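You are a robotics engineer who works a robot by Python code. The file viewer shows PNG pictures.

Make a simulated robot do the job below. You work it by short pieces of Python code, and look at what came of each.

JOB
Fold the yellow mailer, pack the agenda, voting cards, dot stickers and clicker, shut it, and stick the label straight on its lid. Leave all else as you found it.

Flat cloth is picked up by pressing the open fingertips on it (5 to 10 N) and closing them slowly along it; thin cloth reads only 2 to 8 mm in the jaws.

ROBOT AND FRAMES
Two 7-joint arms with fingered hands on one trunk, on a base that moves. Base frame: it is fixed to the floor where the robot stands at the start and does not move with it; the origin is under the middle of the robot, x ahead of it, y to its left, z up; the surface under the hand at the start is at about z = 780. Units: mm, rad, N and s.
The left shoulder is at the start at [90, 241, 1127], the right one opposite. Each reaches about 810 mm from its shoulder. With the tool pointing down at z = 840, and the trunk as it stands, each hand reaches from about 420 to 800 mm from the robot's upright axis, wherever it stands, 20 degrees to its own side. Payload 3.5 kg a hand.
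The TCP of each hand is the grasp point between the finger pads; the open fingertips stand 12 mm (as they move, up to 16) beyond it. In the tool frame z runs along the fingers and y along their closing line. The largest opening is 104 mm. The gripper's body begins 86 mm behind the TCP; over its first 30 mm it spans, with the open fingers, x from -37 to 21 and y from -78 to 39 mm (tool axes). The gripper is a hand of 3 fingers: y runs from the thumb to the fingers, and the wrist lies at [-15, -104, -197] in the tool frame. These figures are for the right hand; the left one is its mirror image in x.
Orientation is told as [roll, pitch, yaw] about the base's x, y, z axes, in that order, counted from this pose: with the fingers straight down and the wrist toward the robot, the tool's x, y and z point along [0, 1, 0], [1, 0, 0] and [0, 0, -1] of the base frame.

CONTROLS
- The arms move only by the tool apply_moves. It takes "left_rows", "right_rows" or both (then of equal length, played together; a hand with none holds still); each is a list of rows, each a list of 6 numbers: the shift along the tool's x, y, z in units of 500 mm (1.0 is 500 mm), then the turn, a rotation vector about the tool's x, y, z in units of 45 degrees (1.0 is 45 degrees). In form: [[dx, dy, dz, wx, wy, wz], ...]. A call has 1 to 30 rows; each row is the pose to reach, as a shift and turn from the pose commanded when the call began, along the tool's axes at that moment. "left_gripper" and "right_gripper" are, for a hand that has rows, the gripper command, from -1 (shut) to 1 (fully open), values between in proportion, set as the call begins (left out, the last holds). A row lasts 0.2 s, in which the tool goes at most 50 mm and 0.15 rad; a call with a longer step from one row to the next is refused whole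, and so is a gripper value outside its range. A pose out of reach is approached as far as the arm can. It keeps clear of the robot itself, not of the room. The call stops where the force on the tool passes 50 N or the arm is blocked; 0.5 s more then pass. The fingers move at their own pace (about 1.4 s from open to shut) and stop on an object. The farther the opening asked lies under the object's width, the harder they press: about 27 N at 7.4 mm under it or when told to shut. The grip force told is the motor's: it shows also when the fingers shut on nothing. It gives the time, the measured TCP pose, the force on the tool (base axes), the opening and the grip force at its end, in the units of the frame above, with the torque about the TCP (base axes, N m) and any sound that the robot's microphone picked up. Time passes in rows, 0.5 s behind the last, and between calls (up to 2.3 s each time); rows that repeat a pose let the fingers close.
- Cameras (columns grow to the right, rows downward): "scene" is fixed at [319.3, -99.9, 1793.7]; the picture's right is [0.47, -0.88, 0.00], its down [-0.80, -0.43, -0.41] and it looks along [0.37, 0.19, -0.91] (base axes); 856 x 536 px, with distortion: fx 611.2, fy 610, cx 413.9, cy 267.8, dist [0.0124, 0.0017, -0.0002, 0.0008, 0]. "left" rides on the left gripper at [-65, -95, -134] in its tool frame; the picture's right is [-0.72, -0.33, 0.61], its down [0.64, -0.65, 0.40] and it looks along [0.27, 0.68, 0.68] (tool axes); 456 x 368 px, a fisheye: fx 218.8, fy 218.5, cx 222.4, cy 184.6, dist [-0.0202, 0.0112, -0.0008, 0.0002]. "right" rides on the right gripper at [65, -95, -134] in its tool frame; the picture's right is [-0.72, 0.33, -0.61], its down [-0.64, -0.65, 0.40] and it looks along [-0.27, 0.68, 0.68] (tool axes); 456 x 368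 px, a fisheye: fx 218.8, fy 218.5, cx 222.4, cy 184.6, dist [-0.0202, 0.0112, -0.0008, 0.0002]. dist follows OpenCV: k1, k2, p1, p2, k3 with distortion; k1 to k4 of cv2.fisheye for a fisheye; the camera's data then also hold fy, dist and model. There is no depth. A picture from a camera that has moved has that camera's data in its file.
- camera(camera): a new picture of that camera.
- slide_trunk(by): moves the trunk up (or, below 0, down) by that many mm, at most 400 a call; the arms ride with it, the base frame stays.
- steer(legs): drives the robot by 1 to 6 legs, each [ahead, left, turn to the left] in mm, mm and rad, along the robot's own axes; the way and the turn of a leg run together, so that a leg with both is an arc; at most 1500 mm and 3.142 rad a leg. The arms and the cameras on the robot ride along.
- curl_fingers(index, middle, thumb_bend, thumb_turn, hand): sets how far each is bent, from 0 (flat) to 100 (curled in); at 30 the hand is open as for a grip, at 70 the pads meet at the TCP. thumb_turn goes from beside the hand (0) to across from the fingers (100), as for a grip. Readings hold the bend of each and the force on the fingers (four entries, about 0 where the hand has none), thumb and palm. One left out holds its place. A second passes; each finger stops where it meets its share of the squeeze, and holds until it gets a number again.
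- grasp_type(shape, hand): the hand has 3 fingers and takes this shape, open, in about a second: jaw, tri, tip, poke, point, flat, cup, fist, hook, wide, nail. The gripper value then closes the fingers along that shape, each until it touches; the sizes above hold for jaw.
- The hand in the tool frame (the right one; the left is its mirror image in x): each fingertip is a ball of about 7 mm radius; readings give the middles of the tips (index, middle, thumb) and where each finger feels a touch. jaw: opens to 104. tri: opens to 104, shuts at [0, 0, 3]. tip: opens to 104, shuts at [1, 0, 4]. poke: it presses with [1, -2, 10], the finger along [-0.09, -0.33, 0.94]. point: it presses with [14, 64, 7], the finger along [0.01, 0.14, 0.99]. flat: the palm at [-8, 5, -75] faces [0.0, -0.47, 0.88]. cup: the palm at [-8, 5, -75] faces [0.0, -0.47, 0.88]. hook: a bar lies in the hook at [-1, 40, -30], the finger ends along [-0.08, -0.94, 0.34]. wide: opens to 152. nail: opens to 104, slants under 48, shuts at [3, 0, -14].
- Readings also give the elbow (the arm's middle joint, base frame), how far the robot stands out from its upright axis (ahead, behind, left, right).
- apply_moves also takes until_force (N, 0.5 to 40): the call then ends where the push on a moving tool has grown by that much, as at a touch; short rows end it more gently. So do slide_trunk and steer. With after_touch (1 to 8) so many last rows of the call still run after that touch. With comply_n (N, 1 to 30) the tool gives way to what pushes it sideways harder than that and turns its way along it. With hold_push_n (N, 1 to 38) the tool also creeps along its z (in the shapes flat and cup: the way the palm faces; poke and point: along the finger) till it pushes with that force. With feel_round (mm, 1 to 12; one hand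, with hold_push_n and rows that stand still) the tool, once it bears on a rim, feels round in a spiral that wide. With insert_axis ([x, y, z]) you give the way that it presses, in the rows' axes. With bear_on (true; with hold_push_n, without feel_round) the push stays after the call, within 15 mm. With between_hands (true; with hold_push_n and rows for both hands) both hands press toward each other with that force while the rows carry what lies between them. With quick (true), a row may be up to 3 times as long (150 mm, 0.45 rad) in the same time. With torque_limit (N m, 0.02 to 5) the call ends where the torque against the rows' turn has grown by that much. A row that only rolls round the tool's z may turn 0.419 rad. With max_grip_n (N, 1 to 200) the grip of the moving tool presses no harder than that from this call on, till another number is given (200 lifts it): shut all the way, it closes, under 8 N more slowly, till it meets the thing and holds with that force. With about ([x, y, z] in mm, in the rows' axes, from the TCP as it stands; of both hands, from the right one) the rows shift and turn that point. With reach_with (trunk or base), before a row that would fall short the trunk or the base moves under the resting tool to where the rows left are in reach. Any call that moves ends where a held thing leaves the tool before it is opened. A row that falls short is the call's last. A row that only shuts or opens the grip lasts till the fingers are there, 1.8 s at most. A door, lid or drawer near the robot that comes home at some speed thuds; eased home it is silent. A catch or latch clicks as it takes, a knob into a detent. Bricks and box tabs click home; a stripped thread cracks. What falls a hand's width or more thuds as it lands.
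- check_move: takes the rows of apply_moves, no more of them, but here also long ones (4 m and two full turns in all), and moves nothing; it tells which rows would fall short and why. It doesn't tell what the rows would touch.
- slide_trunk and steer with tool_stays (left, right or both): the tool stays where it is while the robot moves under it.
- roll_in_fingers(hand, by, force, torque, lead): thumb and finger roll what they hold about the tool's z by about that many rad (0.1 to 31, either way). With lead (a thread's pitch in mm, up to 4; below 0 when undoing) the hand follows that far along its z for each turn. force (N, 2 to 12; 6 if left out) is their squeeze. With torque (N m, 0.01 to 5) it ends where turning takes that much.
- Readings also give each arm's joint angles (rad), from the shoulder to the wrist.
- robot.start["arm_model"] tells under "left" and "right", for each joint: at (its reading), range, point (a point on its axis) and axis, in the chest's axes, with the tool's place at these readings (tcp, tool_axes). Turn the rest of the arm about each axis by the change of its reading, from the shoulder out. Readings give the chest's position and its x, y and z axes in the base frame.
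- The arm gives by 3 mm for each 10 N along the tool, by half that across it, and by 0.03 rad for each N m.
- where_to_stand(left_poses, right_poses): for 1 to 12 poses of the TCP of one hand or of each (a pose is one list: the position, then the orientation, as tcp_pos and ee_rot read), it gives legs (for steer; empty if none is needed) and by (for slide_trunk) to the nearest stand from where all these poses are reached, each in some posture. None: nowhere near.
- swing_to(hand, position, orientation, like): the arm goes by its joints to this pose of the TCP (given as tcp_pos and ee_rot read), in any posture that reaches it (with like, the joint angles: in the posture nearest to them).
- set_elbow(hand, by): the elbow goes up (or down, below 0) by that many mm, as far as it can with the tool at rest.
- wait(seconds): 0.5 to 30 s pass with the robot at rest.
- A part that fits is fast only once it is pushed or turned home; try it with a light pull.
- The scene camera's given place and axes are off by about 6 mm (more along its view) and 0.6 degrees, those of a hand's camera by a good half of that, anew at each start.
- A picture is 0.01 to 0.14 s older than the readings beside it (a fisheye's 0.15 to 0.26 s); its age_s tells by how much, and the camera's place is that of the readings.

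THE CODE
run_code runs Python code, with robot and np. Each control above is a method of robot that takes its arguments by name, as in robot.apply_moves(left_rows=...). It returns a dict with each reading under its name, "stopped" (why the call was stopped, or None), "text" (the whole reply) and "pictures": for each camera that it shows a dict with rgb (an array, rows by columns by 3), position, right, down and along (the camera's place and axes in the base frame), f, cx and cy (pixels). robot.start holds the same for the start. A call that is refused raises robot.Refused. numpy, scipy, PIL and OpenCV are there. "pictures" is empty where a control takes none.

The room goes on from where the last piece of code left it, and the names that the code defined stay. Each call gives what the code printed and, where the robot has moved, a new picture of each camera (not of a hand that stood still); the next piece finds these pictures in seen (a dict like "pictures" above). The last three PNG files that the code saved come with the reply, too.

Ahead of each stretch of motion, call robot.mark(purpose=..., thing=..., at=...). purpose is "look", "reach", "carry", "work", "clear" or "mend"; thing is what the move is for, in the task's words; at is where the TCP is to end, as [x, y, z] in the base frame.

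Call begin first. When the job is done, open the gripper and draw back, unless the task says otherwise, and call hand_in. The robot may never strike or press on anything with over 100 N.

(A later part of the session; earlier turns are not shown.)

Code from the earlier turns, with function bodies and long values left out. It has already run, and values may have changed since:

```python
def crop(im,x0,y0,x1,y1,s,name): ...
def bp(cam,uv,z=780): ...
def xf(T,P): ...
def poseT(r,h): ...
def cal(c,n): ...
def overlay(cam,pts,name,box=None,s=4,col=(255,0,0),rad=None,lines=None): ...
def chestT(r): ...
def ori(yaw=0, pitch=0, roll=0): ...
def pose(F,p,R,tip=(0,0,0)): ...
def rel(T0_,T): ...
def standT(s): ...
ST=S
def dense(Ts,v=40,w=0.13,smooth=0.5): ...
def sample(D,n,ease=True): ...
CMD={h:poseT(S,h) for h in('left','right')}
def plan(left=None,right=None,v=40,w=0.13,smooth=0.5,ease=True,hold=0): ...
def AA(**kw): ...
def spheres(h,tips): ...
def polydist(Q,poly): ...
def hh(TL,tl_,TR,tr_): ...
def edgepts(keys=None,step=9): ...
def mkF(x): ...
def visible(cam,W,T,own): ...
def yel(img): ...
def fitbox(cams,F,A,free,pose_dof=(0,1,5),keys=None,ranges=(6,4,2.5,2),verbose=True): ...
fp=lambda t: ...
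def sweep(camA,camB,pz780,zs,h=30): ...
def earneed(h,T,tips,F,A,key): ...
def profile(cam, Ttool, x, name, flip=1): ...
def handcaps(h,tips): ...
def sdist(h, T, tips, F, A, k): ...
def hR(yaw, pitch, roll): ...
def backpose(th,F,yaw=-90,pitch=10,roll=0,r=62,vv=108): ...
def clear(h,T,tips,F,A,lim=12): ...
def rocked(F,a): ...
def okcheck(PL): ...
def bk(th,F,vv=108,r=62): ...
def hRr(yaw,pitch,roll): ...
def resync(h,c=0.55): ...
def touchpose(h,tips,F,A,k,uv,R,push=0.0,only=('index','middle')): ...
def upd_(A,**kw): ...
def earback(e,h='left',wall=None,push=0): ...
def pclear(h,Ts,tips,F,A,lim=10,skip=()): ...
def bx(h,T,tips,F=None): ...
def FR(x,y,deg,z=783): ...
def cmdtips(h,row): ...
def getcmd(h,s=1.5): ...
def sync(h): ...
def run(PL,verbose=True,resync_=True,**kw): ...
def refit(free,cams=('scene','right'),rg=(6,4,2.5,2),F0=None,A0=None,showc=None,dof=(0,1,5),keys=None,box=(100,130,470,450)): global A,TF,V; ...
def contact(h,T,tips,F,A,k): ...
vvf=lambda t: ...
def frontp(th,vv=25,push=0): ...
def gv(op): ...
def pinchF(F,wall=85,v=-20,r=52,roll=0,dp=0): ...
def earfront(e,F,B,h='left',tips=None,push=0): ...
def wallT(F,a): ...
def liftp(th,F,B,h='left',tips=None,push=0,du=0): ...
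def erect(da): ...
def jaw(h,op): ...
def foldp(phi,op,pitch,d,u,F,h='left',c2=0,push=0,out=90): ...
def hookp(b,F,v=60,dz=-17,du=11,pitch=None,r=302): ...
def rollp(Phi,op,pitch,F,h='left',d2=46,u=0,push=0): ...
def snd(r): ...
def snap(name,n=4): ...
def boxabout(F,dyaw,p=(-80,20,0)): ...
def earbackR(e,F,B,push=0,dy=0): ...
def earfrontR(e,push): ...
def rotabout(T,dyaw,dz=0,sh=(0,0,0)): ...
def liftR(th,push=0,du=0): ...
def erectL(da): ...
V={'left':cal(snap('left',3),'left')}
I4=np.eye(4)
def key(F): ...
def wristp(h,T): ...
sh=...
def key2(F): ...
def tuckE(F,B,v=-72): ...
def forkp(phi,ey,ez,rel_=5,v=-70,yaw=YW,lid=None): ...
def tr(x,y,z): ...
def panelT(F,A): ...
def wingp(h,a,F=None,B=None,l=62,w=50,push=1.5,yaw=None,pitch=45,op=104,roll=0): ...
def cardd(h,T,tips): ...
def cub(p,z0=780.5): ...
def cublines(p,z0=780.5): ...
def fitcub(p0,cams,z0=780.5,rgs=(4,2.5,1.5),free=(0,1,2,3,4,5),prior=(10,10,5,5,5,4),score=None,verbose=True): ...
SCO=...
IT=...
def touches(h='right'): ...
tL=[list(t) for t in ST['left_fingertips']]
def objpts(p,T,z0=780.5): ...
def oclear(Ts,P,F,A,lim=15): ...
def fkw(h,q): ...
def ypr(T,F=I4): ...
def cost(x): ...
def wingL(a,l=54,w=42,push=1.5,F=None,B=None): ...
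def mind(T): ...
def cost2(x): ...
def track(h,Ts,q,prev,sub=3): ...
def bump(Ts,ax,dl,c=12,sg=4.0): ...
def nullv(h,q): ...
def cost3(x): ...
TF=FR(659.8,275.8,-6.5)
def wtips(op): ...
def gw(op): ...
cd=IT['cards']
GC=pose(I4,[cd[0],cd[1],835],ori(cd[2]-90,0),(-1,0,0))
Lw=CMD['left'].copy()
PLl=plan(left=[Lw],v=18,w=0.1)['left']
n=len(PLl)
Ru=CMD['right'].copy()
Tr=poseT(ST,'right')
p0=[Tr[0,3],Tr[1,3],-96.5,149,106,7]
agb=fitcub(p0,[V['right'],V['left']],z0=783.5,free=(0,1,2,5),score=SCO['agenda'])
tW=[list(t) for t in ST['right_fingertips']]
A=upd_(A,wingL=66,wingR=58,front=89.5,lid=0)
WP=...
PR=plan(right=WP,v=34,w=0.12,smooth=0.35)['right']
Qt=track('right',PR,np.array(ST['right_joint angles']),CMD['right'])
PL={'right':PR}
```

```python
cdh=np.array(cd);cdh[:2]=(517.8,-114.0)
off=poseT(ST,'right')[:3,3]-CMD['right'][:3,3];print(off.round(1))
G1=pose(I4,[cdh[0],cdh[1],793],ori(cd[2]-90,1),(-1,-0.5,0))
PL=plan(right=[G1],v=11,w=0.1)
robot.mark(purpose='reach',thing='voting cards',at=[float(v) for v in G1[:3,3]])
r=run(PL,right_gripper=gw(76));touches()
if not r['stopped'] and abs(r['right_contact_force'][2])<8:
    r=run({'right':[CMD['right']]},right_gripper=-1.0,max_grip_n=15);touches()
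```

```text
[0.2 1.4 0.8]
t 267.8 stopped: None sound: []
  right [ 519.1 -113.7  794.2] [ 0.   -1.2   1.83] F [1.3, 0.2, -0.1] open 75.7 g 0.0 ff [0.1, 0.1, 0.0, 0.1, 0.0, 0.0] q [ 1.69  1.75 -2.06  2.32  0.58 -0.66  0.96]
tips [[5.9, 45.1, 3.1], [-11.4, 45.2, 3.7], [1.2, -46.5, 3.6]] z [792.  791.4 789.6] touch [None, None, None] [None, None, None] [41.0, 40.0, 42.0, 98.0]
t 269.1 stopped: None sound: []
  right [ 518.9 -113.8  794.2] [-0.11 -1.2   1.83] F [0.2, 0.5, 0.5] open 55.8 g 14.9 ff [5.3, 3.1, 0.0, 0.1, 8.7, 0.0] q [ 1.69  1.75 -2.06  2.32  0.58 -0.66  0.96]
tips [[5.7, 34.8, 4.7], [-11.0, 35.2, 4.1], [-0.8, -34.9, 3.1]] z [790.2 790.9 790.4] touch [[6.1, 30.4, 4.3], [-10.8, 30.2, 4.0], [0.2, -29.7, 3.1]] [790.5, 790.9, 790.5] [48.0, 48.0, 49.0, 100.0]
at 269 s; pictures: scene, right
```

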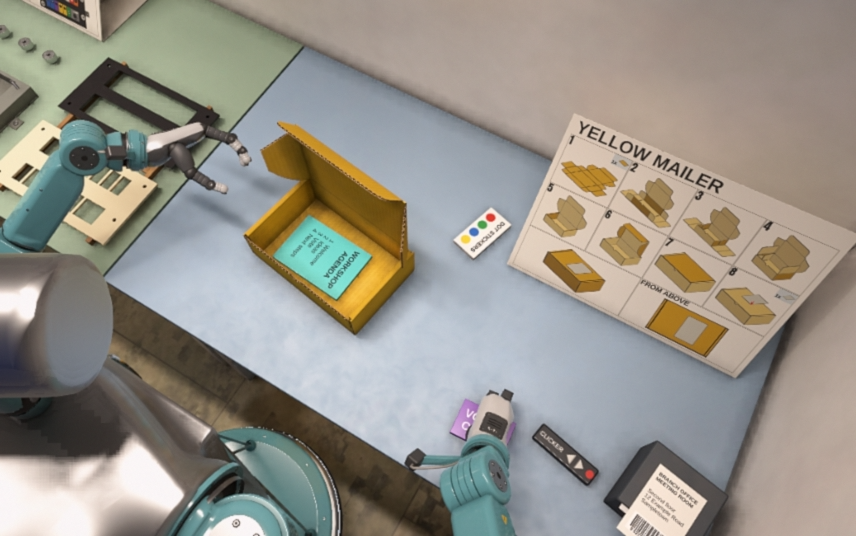

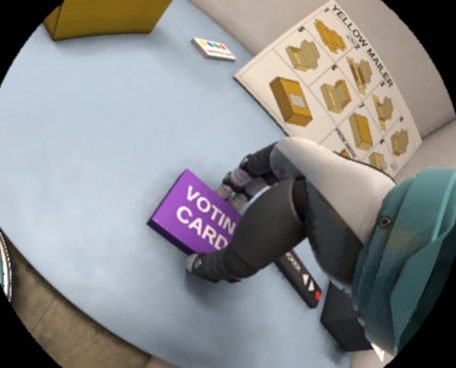

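```python
RC6=cal(snap('right',3),'right')
TF=FR(659.2,257.8,-11.2);tC=[list(t) for t in ST['right_fingertips']];PC=objpts(cdh,poseT(ST,'right'))
G0=CMD['right'].copy();Ga=G0.copy();Ga[2,3]+=35
WP=[Ga,pose(TF,[-50,-300,92],ori(16,-12)),pose(TF,[-58,-165,128],ori(12,-13)),pose(TF,[-45,-45,124],ori(5,-4)),pose(TF,[-8,45,105],ori(2,1)),pose(TF,[-4,52,60],ori(2,1.2)),pose(TF,[-4,52,27],ori(2,1.2))]
PR=plan(right=WP,v=33,w=0.12,smooth=0.5)['right']
Qt=track('right',PR,np.array(ST['right_joint angles']),CMD['right']);print(len(PR),Qt[:,3].max().round(2),Qt[-1].round(2))
print(pclear('right',PR[2:],tC,TF,A,20),oclear(PR,PC,TF,A,22),min(hh(poseT(ST,'left'),tL,T,tC)[2] for T in PR))
PL={'right':PR}
if okcheck(PL):
    robot.mark(purpose='carry',thing='voting cards',at=[float(v) for v in xf(TF,[-4,52,21])])
    r=run(PL);touches()
    if not r['stopped'] and abs(r['right_contact_force'][2])<3:
        r=run({'right':sample(dense([CMD['right'],pose(TF,[-4,52,16],ori(2,1.2))],3,0.1,0),4,False)},until_force=2.5);touches()
```

```text
19 2.39 [ 1.67  0.05 -1.86  1.65  0.78 -1.45  1.89  0.04]
{'wingR-middle1': (10.0, 0.44), 'base-thumb': (15.0, 1.0), 'table-thumb': (17.0, 1.0)} {'topL': (19, 16), 'inL': (14, 18), 'base': (13, 18)} 65
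right 19 every row is in reach
t 273.3 stopped: None sound: []
  right [665.2 307.8 811.3] [ 0.23 -1.26 -9.28] F [0.1, 0.1, 0.2] open 53.2 g 14.8 ff [9.3, 5.7, 0.0, 0.0, 15.1, 0.0] q [ 1.71  0.05 -1.9   1.66  0.81 -1.43  1.92]
tips [[6.9, 34.4, 4.3], [-11.0, 35.2, 4.1], [-0.7, -35.1, 3.0]] z [807.8 807.9 807.5] touch [[6.3, 29.9, 3.8], [-11.0, 30.5, 4.3], [-0.5, -30.2, 2.6]] [808.2, 807.6, 808.0] [49.0, 49.0, 50.0, 100.0]
t 274.6 stopped: stopped in row 4 (right hand): the force on the tool changed by as much as was asked; the commanded pose now lies on the row's line, as far along as the tool got sound: []
  right [664.9 309.3 805.4] [ 0.23 -1.26 -9.28] F [0.8, -0.7, 0.1] open 53.2 g 15.2 ff [9.4, 6.0, 0.0, 0.1, 15.4, 0.0] q [ 1.7   0.04 -1.9   1.66  0.8  -1.43  1.92]
tips [[6.9, 34.4, 4.3], [-11.0, 35.2, 4.1], [-0.7, -35.1, 3.0]] z [801.9 802.  801.6] touch [[6.3, 30.5, 5.4], [-10.8, 30.1, 3.3], [-1.4, -30.1, 3.1]] [800.7, 802.7, 801.6] [49.0, 49.0, 50.0, 100.0]
at 275 s; pictures: scene, right
```

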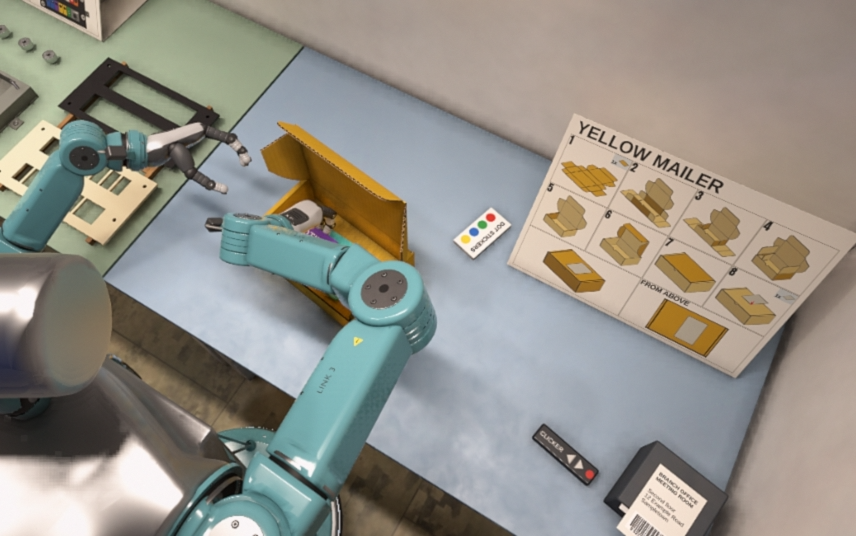

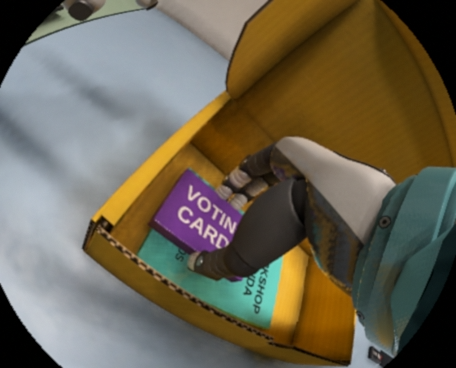

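```python
robot.mark(purpose='clear',thing='voting cards',at=[float(v) for v in xf(TF,[-4,52,110])])
r=run({'right':[CMD['right']]},right_gripper=gw(70));touches()
st=IT['stickers'];print(st.round(1))
CH_=chestT(ST)
for yaw in (71.6,66):
  for roll in (0,-5,-8,-11,-15):
    T=pose(I4,[st[0],st[1],792],ori(yaw,1,roll),(-1,0,0))
    WP=[pose(TF,[-6,48,115],ori(2,1)),pose(TF,[-48,-55,122],ori(12,-4)),pose(TF,[-45,-175,118],ori(40,-6)),pose(I4,[760,20,865],ori(62,0,roll)),tr(0,0,40)@T,T]
    PRq=plan(right=WP,v=36,w=0.125,smooth=0.5)['right']
    Qt=track('right',PRq,np.array(ST['right_joint angles']),CMD['right'],2)
    print(yaw,roll,round(np.linalg.norm(wristp('right',T)-xf(standT(ST['robot x, y, heading']),sh['right']))),Qt[-1].round(2),len(PRq),robot.check_move(right_rows=[rel(CMD['right'],T_) for T_ in PRq])['text'].split('\n')[0][:160])
```

```text
t 275.8 stopped: None sound: []
  right [664.9 309.3 805.3] [ 0.23 -1.26 -9.28] F [-0.1, -0.4, -0.3] open 71.7 g 0.0 ff [0.0, 0.0, 0.0, 0.0, 0.0, 0.0] q [ 1.7   0.04 -1.9   1.66  0.8  -1.43  1.92]
tips [[5.8, 41.2, 3.7], [-11.2, 42.0, 4.5], [-0.3, -42.9, 3.1]] z [802.5 801.7 801.3] touch [None, None, None] [None, None, None] [43.0, 43.0, 42.0, 99.0]
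[839.8  44.2 -18.4 103.2  52.6   8.5]
71.6 0 612 [ 1.55  0.24 -1.7   0.21  2.39 -1.18 -1.54 19.3 ] 20 right hand would fall short: row 18, 19, 20 (row 18: the arm is stretched; short by 4.0 mm and 0.0 rad; the last pose is in reach with the trunk moved by -150.0
71.6 -5 596 [ 1.54  0.26 -1.6   0.27  2.28 -1.12 -1.55  8.64] 20 right hand would fall short: row 19, 20 (row 19: the arm is stretched; short by 10.0 mm and 0.017 rad; the last pose is in reach with the trunk moved by -100.0 
71.6 -8 586 [ 1.53  0.23 -1.53  0.2   2.22 -1.12 -1.61  1.9 ] 20 every row is in reach
71.6 -11 576 [ 1.52  0.37 -1.55  0.51  2.17 -0.98 -1.49  0.03] 20 every row is in reach
71.6 -15 564 [ 1.52  0.47 -1.58  0.72  2.12 -0.84 -1.42  0.01] 20 every row is in reach
66 0 602 [ 1.54  0.25 -1.63  0.23  2.31 -1.13 -1.44 12.65] 20 right hand would fall short: row 19, 20 (row 19: the arm is stretched; short by 21.0 mm and 0.0 rad; the last pose is in reach with the trunk moved by -150.0 mm
66 -5 586 [ 1.53  0.23 -1.54  0.2   2.22 -1.1  -1.49  1.8 ] 20 every row is in reach
66 -8 576 [ 1.53  0.37 -1.57  0.51  2.16 -0.96 -1.37  0.03] 20 every row is in reach
66 -11 567 [ 1.53  0.45 -1.59  0.67  2.12 -0.86 -1.3   0.01] 20 every row is in reach
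66 -15 554 [ 1.54  0.51 -1.63  0.83  2.06 -0.74 -1.24  0.  ] 20 every row is in reach
at 276 s; pictures: scene, right
```

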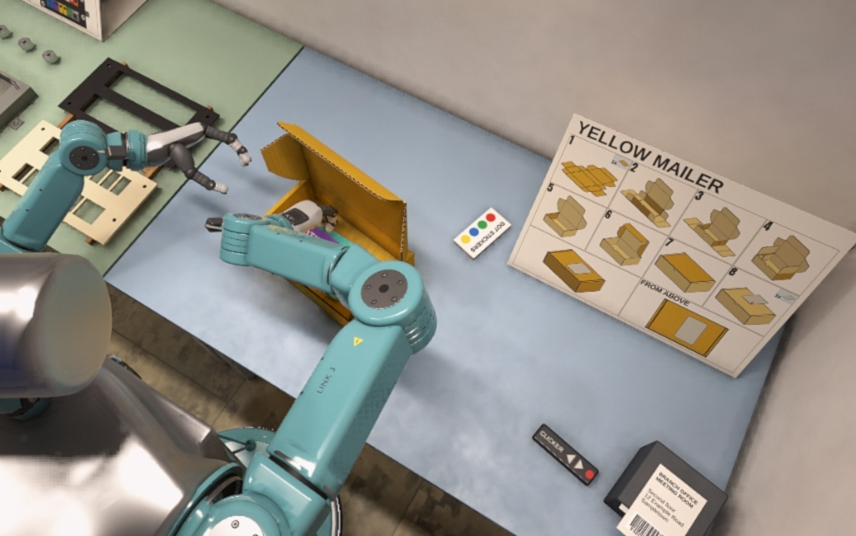

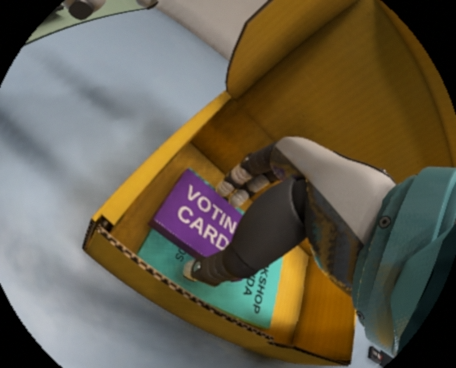

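```python
tO=[list(t) for t in ST['right_fingertips']]
GS=pose(I4,[st[0]-2.5,st[1]+0.8,792],ori(67.5,1,-8.5),(-1,0,0))
GSa=tr(-4,0,32)@GS
WP=[pose(TF,[-4,52,60],ori(2,1)),pose(TF,[-8,45,112],ori(2,1)),pose(TF,[-52,-55,124],ori(12,-4)),pose(TF,[-62,-170,120],ori(36,-6)),pose(TF,[10,-245,100],ori(62,-3,-5)),pose(I4,[800,28,855],ori(65,0,-8.5)),GSa]
PR=plan(right=WP,v=36,w=0.125,smooth=0.5)['right']
Qt=track('right',PR,np.array(ST['right_joint angles']),CMD['right'],2);print(len(PR),Qt.max(0).round(2),Qt.min(0).round(2),np.abs(np.diff(Qt,axis=0)).max(0).round(2))
print(pclear('right',PR,tO,TF,A,22),min(cardd('right',T,tO)[1] for T in PR+[GS]))
PL={'right':PR}
if okcheck(PL):
    robot.mark(purpose='reach',thing='dot stickers',at=[float(v) for v in GS[:3,3]])
    r=run(PL);print(r['right_elbow'],r['chest position'])
    refit(['lid'],cams=('scene','left'),showc=('scene',),rg=(4,2.5,2),box=(180,60,680,500))
    RC7=cal(snap('right',3),'right');sth=fitcub(st,[RC7],free=(0,1,2),score=SCO['stickers'])
    overlay(RC7,xf(poseT(ST,'right'),np.array(ST['right_fingertips'])),'r.png',None,2.5,lines=cublines(sth),rad=7)
```

```text
21 [ 1.97  1.21 -1.62  2.39  2.15 -0.73  1.9   0.09] [ 1.6   0.05 -1.92  0.71  0.83 -1.53 -1.27  0.  ] [0.07 0.16 0.06 0.25 0.14 0.11 0.3  0.08]
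{'lid-middle1': (21.0, 0.02), 'wingR-middle1': (10.0, 0.51)} 23
right 21 every row is in reach
t 280.4 stopped: None sound: []
  right [832.9  43.4 826.5] [-8.19 -0.92 67.72] F [0.6, 0.4, -0.6] open 71.7 g 0.1 ff [0.0, 0.1, 0.0, 0.1, 0.0, 0.0] q [ 1.58  0.46 -1.57  0.69  2.11 -0.97 -1.27]
[506.3, -73.1, 1071.6] [223.4, 288.0, 1127.9]
fit [659.1 258.7 783.    0.    0.  -11.3] {'lid': (np.float64(-0.0), 0.1)} n [490, 552] med 0.72
[834.5  46.  -18.9 103.2  52.6   8.5] 23 0.42
at 280 s; pictures: scene, right, s.png, r.png
```

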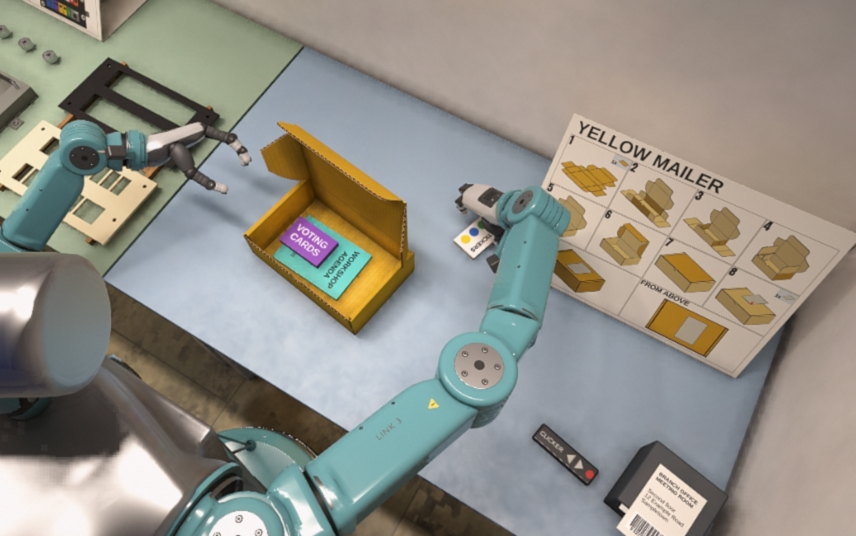

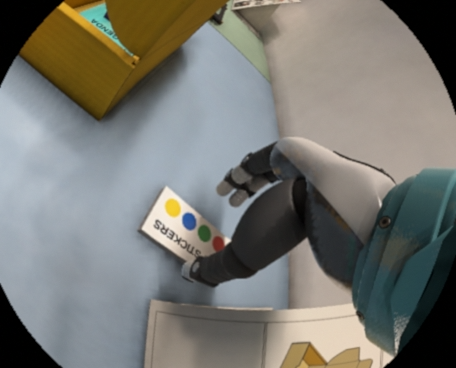

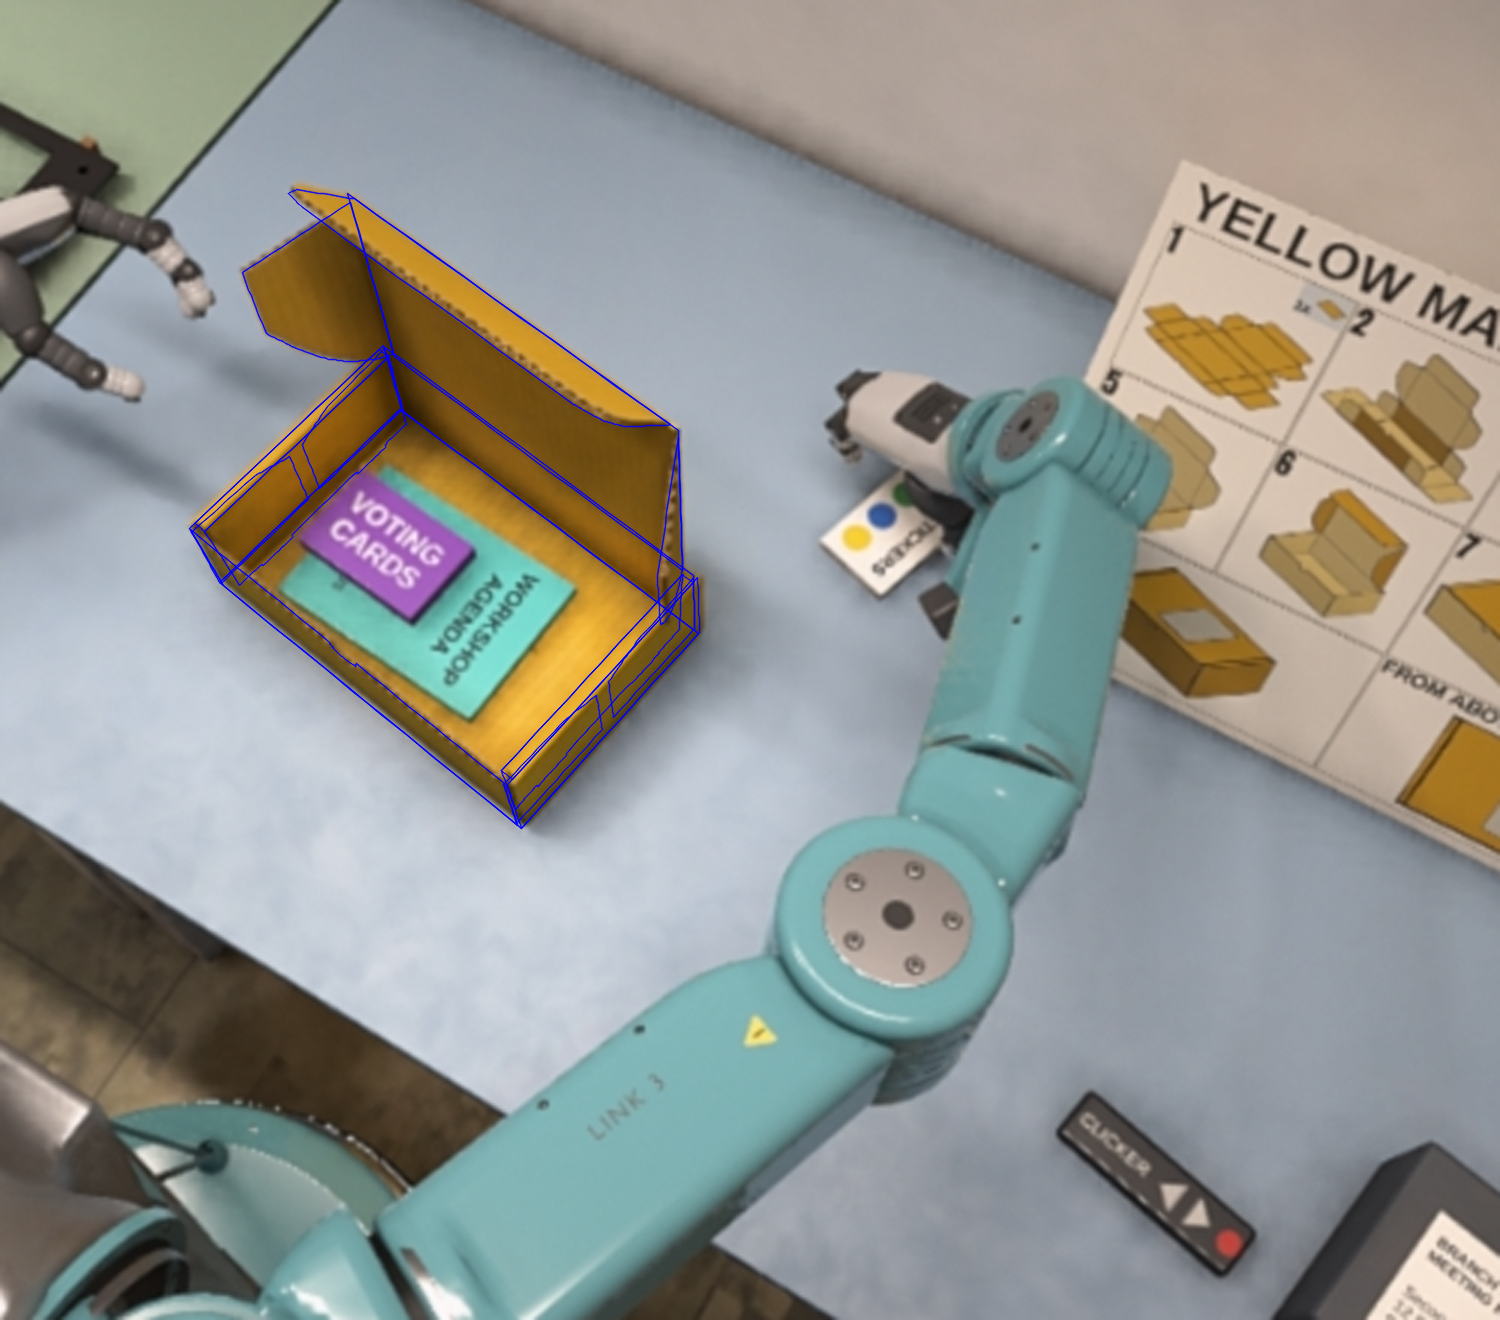

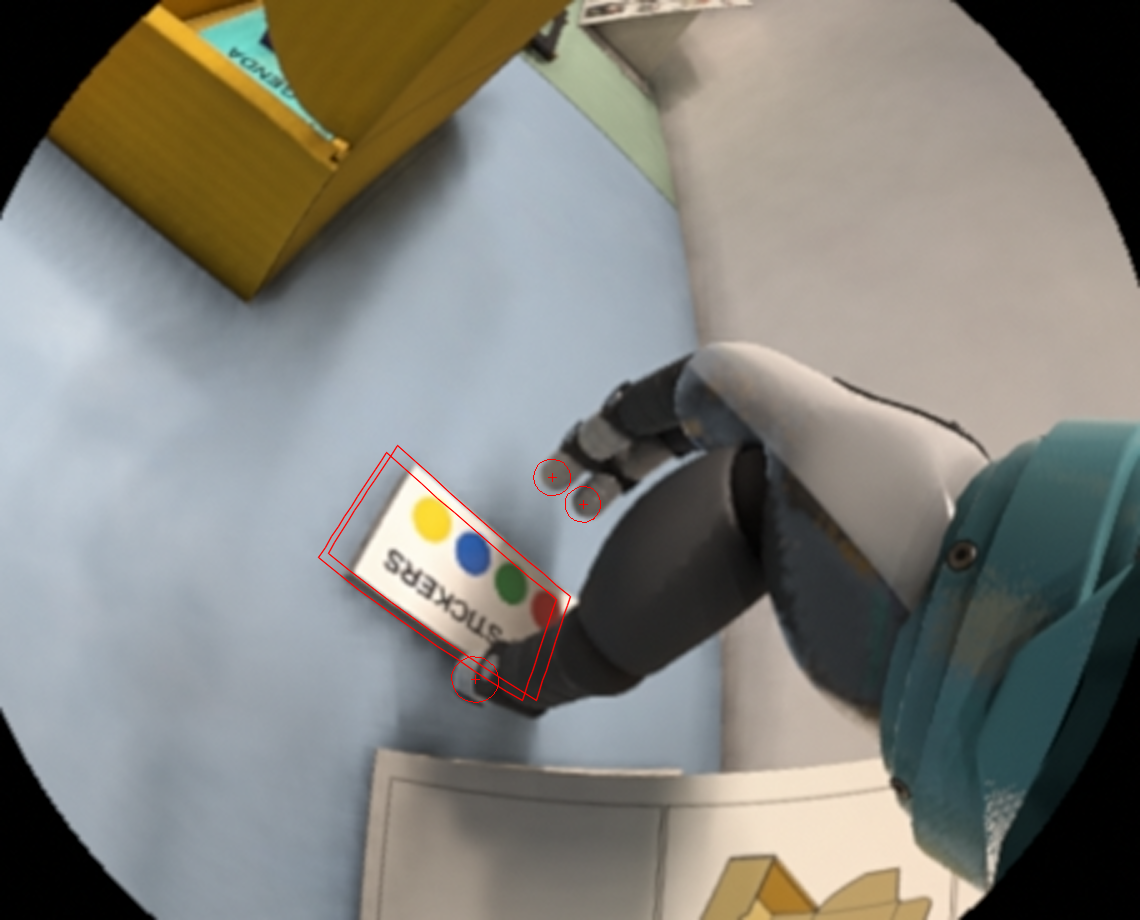

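```python
print(bp(RC7,(413/2.5,465/2.5),789.5),bp(RC7,(353/2.5,572/2.5),789.5))
off=poseT(ST,'right')[:3,3]-CMD['right'][:3,3];print(off.round(1))
GS=pose(I4,[838.5,44.3,792-off[2]*0.7],ori(67.5,0.7,-8.5),(-1,-0.5,0))
PL=plan(right=[GS],v=9,w=0.1)
if okcheck(PL):
    r=run(PL,right_gripper=gw(66));touches()
```

```text
[802.69  81.99 789.5 ] [787.72  34.21 789.5 ]
[ 0.9 -2.2  2.5]
right 5 every row is in reach
t 281.7 stopped: None sound: []
  right [837.1  44.3 792.7] [-8.37 -0.97 67.67] F [0.7, -0.5, 3.5] open 67.9 g 0.0 ff [0.0, 0.0, 0.1, 0.0, 3.7, 0.1] q [ 1.51  0.36 -1.52  0.49  2.12 -0.98 -1.4 ]
tips [[6.4, 39.7, 4.7], [-11.7, 40.0, 3.5], [-0.1, -41.8, 2.8]] z [787.8 791.6 789.2] touch [None, None, [3.7, -47.9, 11.4]] [None, None, 780.1] [44.0, 45.0, 44.0, 99.0]
at 282 s; pictures: scene, right
```

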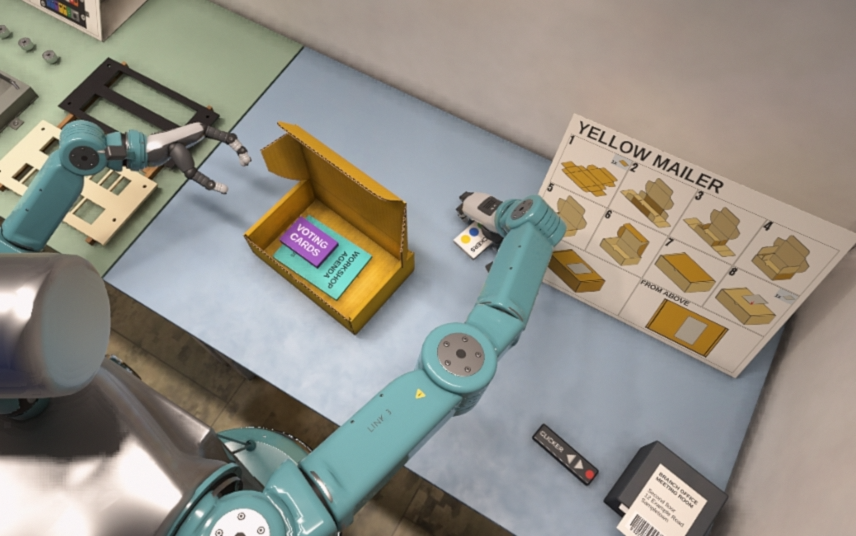

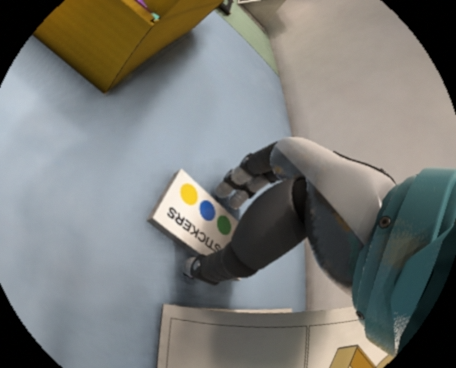

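```python
GS2=pose(I4,[838.5,44.3,GS[2,3]+0.7],ori(67.5,0.0,-7.8),(-1,-0.5,0))
r=run({'right':[GS2]*8},right_gripper=-1.0,max_grip_n=14);touches()
c=cal(snap('right',2),'right');crop(c['rgb'],120,130,300,310,6,'r.png')
```

```text
t 283.8 stopped: None sound: []
  right [838.2  45.  793.8] [-7.68 -0.4  67.67] F [0.4, 1.9, 2.7] open 46.4 g 13.2 ff [9.6, 2.8, 0.0, 0.0, 9.3, 0.0] q [ 1.52  0.34 -1.52  0.45  2.12 -1.01 -1.41]
tips [[5.9, 28.3, 3.6], [-11.9, 30.7, 4.0], [0.7, -32.9, 3.2]] z [789.6 791.6 790.3] touch [[7.2, 24.6, 6.4], [-11.9, 24.2, 5.0], [0.2, -28.0, 3.2]] [786.7, 790.6, 790.4] [54.0, 53.0, 51.0, 100.0]
at 284 s; pictures: scene, right, r.png
```

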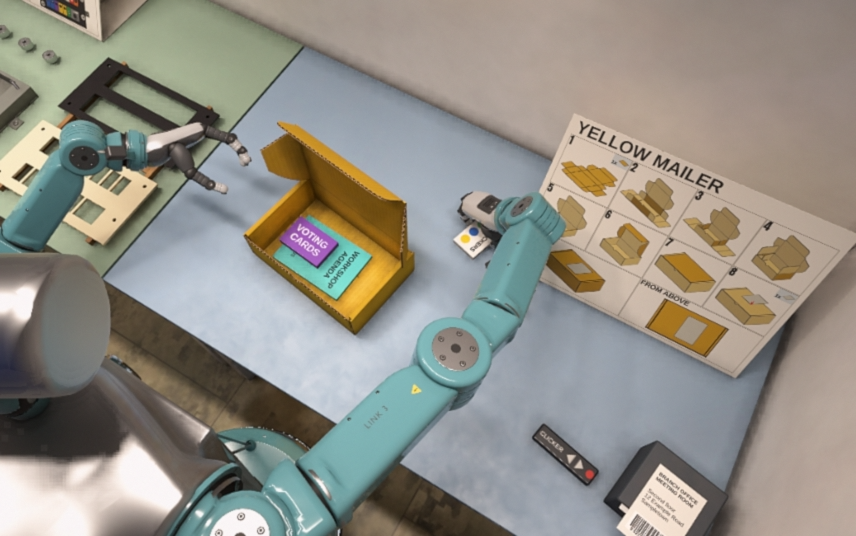

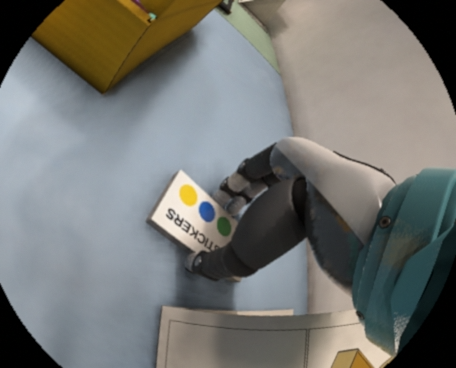

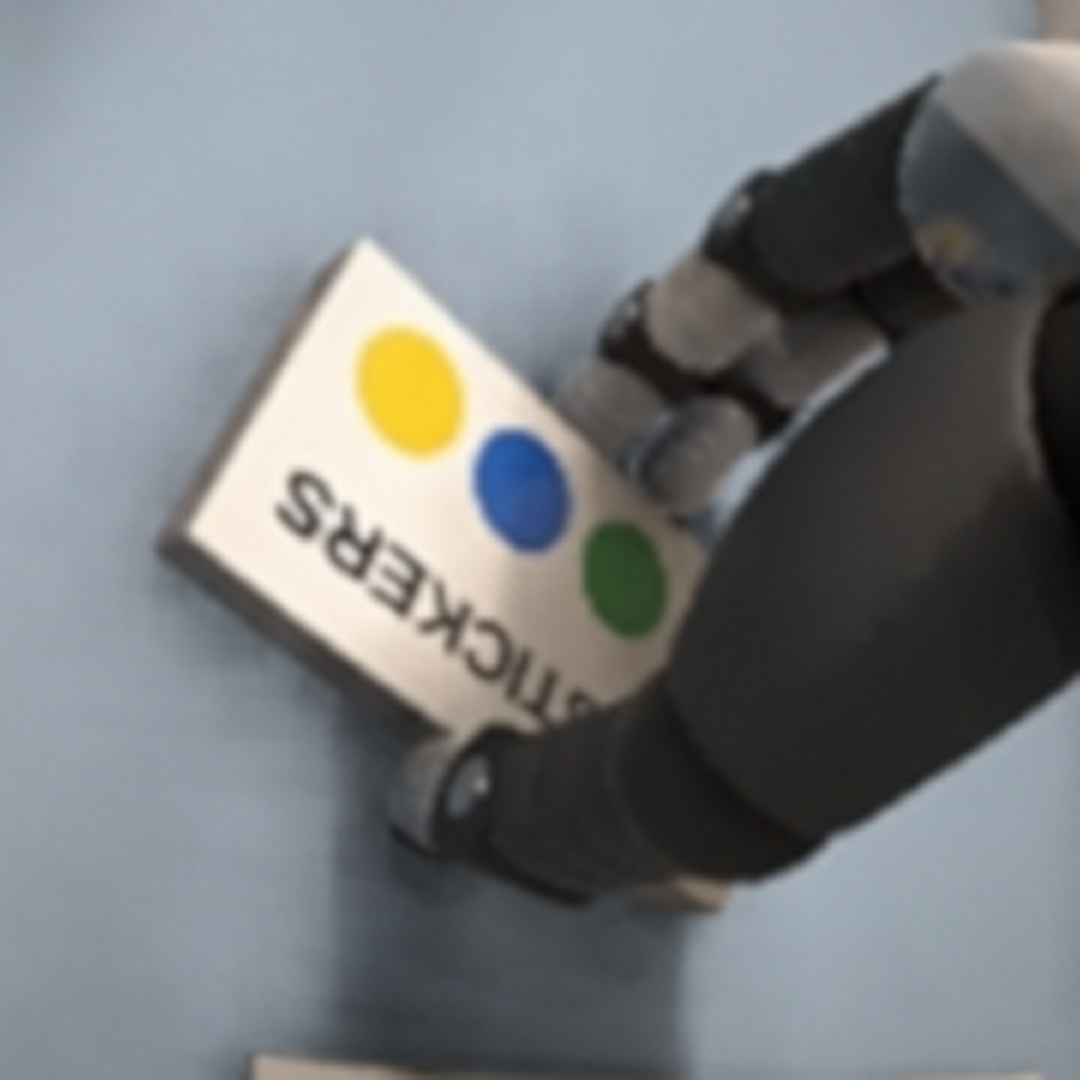

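```python
sth=np.array([842,43.4,-18.6,101,51,9.0]);c0=cal(snap('right',2),'right');sth=fitcub(sth,[c0],free=(0,1,2),rgs=(2.5,2,1.5),prior=(1.5,1.5,3,1,1,1),score=SCO['stickers'])
TGs=poseT(ST,'right').copy();PS=objpts(sth,TGs);print('centre in tool',PS.mean(0).round(1))
G0=CMD['right'].copy()
robot.mark(purpose='carry',thing='dot stickers',at=[float(v) for v in xf(TF,[-3,-42,22])])
r=run({'right':[tr(-0.5,0,4)@G0,tr(-2,0,11)@G0,tr(-5,0,21)@G0]});touches()
c=cal(snap('right',2),'right');Cw=xf(poseT(ST,'right')@np.linalg.inv(TGs),cub(sth));overlay(c,[],'r.png',(120,130,300,310),6,lines=[Cw[[0,1,2,3,0]]])
cb=fitcub([*xf(TF,[-4,52,0])[:2],90-9.3,90,60,12.3],[V['scene']],z0=791,free=(0,1,2),score=SCO['cards']);print(xf(np.linalg.inv(TF),cub(cb,791)[:4]).round())
```

```text
[841.7  41.4 -17.7 101.   51.    9. ] 17 0.59
centre in tool [-3.4 -2.   9.3]
t 285.0 stopped: None sound: []
  right [833.5  46.2 810.8] [-7.73  0.   67.49] F [0.2, 1.4, -0.3] open 44.9 g 13.8 ff [9.3, 4.3, 0.1, 0.1, 13.7, 0.0] q [ 1.58  0.43 -1.62  0.64  2.15 -0.96 -1.3 ]
tips [[5.8, 26.6, 4.3], [-11.2, 29.0, 3.5], [0.2, -34.2, 2.6]] z [805.8 808.8 808.2] touch [[5.5, 22.6, 3.8], [-10.4, 24.3, 4.3], [1.0, -28.7, 3.2]] [806.3, 807.9, 807.5] [55.0, 53.0, 52.0, 100.0]
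[669.  312.3  81.1  90.   60.   12.3] 56 0.4
[[-33.  98.  20.]
 [ 27. 101.  20.]
 [ 31.  11.  20.]
 [-29.   8.  20.]]
at 285 s; pictures: scene, right, r.png
```

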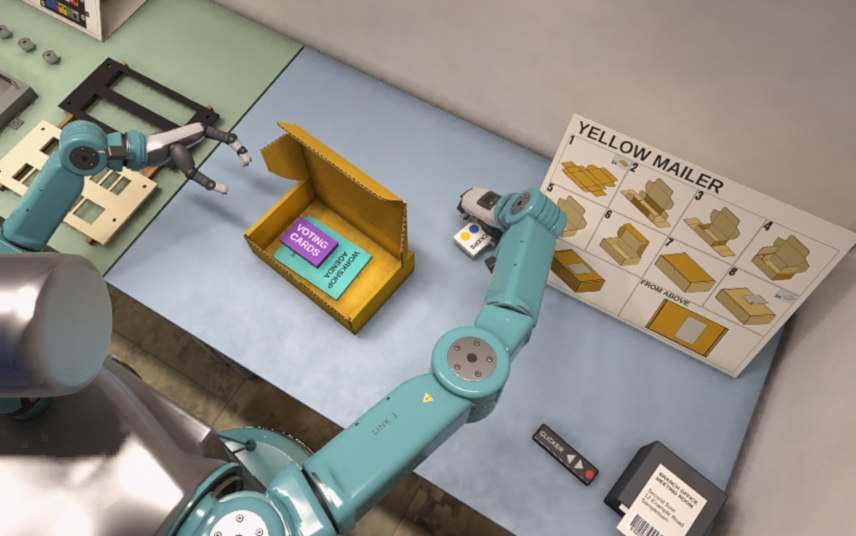

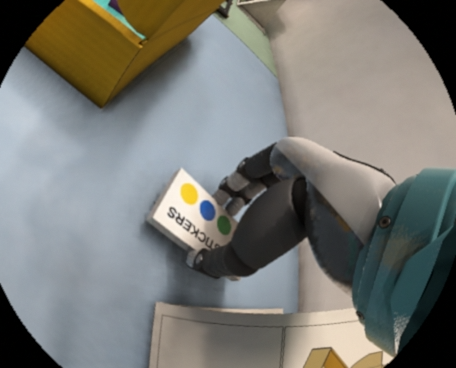

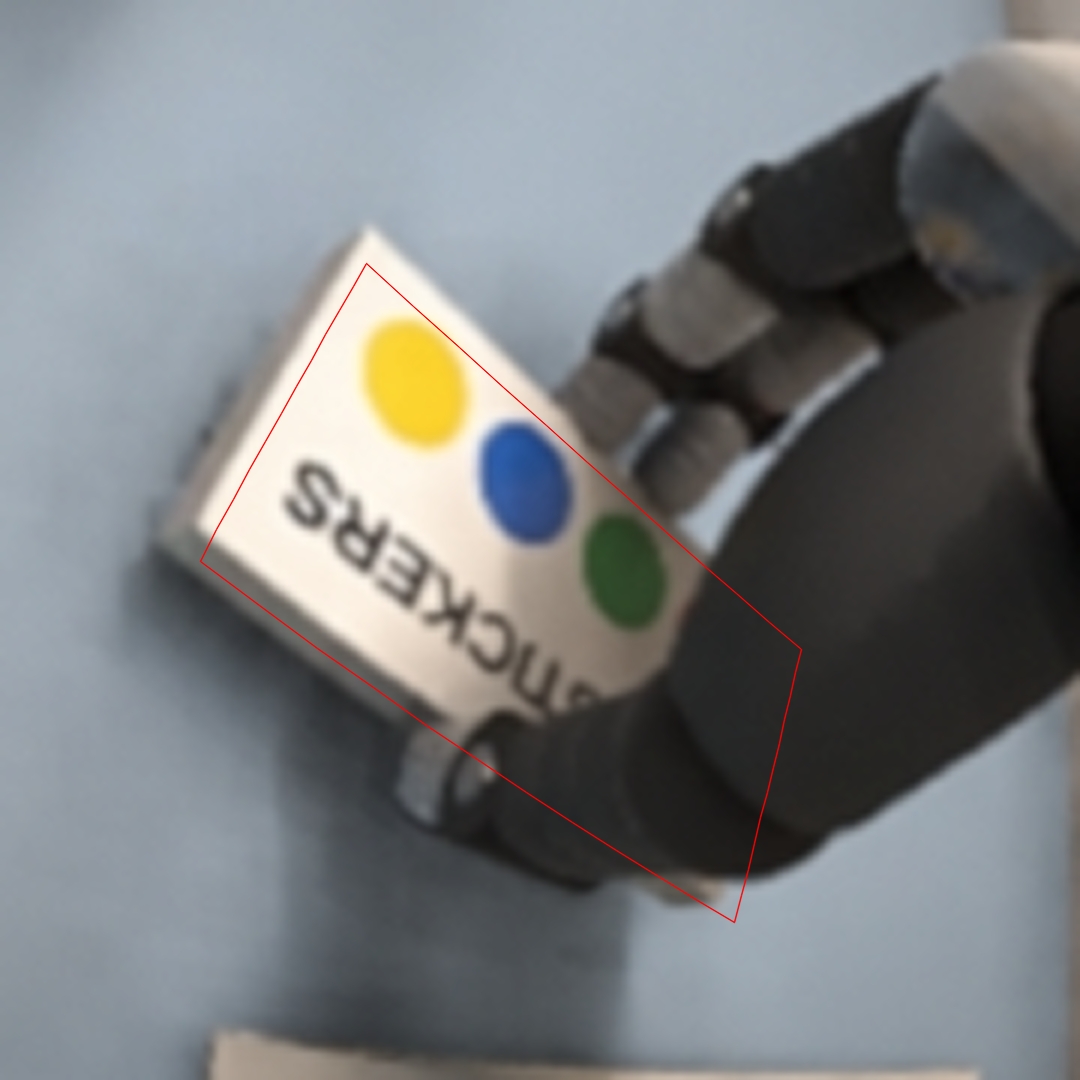

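```python
tS=[list(t) for t in ST['right_fingertips']];CH_=chestT(ST)
Rs=ori(-2,0.4,-7.7)
WP=[pose(I4,[795,22,858],ori(65,0,-8)),pose(TF,[0,-262,104],ori(60,-3,-5)),pose(TF,[-66,-185,126],ori(34,-6,-3)),pose(TF,[-58,-80,126],ori(10,-4,-5)),pose(TF,[-8,-43,105],Rs),pose(TF,[-2,-42.5,60],Rs),pose(TF,[-2,-42.5,27],Rs)]
PR=plan(right=WP,v=31,w=0.115,smooth=0.5)['right']
Qt=track('right',PR,np.array(ST['right_joint angles']),CMD['right'],2);print(len(PR),Qt.max(0).round(2),Qt.min(0).round(2),np.abs(np.diff(Qt,axis=0)).max(0).round(2))
pc=pclear('right',PR,tS,TF,A,22);oc=oclear(PR,PS,TF,A,22);print(pc,oc)
PL={'right':PR}
if okcheck(PL) and min(v[0] for v in list(pc.values())+list(oc.values()))>=10:
    r=run(PL);touches()
    if not r['stopped'] and abs(r['right_contact_force'][2])<3:
        r=run({'right':sample(dense([CMD['right'],pose(TF,[-2,-42.5,16],Rs)],3,0.1,0),4,False)},until_force=2.5);touches()
```

```text
22 [ 2.02  1.28 -1.65  2.45  2.13 -0.74  1.93  0.07] [ 1.61  0.22 -1.96  0.8   0.86 -1.61 -1.21  0.  ] [0.06 0.16 0.06 0.21 0.14 0.11 0.29 0.07]
{'base-index': (15.0, 1.0), 'table-index': (17.0, 1.0)} {'topR': (16, 18), 'inR': (13, 21), 'base': (14, 21)}
right 22 every row is in reach
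t 286.8 stopped: stopped in row 8 (right hand): the held thing left the tool; the commanded pose is now the measured one sound: []
  right [702.7  12.7 871.2] [-6.65  1.32 56.72] F [0.1, 0.2, 0.2] open 20.0 g 0.0 ff [0.0, 0.0, 0.0, 0.1, 0.0, 0.0] q [ 1.84  1.03 -1.83  1.7   1.76 -0.75 -0.49]
tips [[6.3, 13.9, 3.7], [-11.3, 17.7, 4.2], [0.2, -17.9, 3.1]] z [866.5 867.9 868.5] touch [None, None, None] [None, None, None] [65.0, 62.0, 62.0, 100.0]
at 287 s; pictures: scene, right
```

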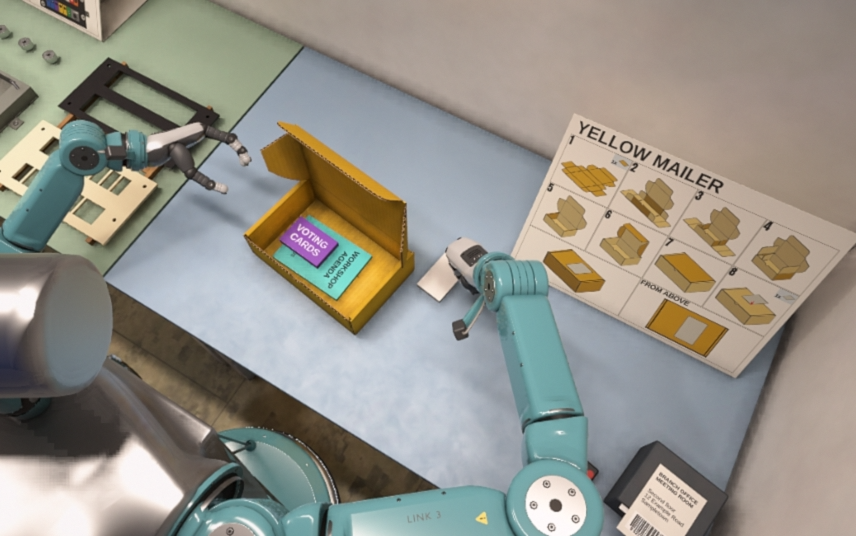

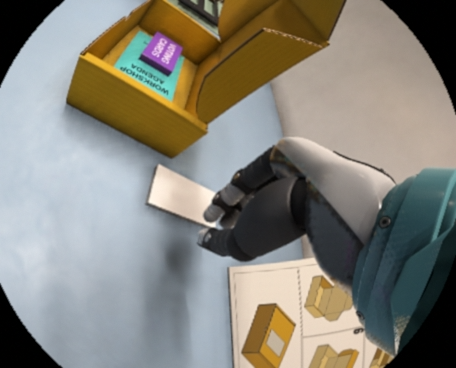

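```python
print(snd(r))
refit(['lid','wingR','wingL'],cams=('scene','left','right'),showc=(),rg=(4,2.5,2))
V={nm:cal(snap(nm,4),nm) for nm in('scene','right','left')}
for c,uv in((V['scene'],(417,284)),(V['scene'],(440,301)),(V['right'],(158,164)),(V['right'],(147,202))): print(bp(c,uv,790).round(1))
crop(V['scene']['rgb'],390,220,510,330,8,'s.png');crop(V['right']['rgb'],120,120,260,260,7,'r.png')
```

```text
['t: 286.8', 'stopped in row 8 (right hand): the held thing left the tool; the commanded pose is now the measured one']
fit [659.1 258.2 783.    0.    0.  -11.2] {'lid': (np.float64(0.0), 0.1), 'wingR': (np.float64(58.3), 0.3), 'wingL': (np.float64(65.2), 0.3)} n [492, 551, 435] med 0.72
[691.4 100.1 790. ]
[681.9  49.1 790. ]
[690.3 101.7 790. ]
[678.7  51.1 790. ]
at 287 s; pictures: s.png, r.png
```

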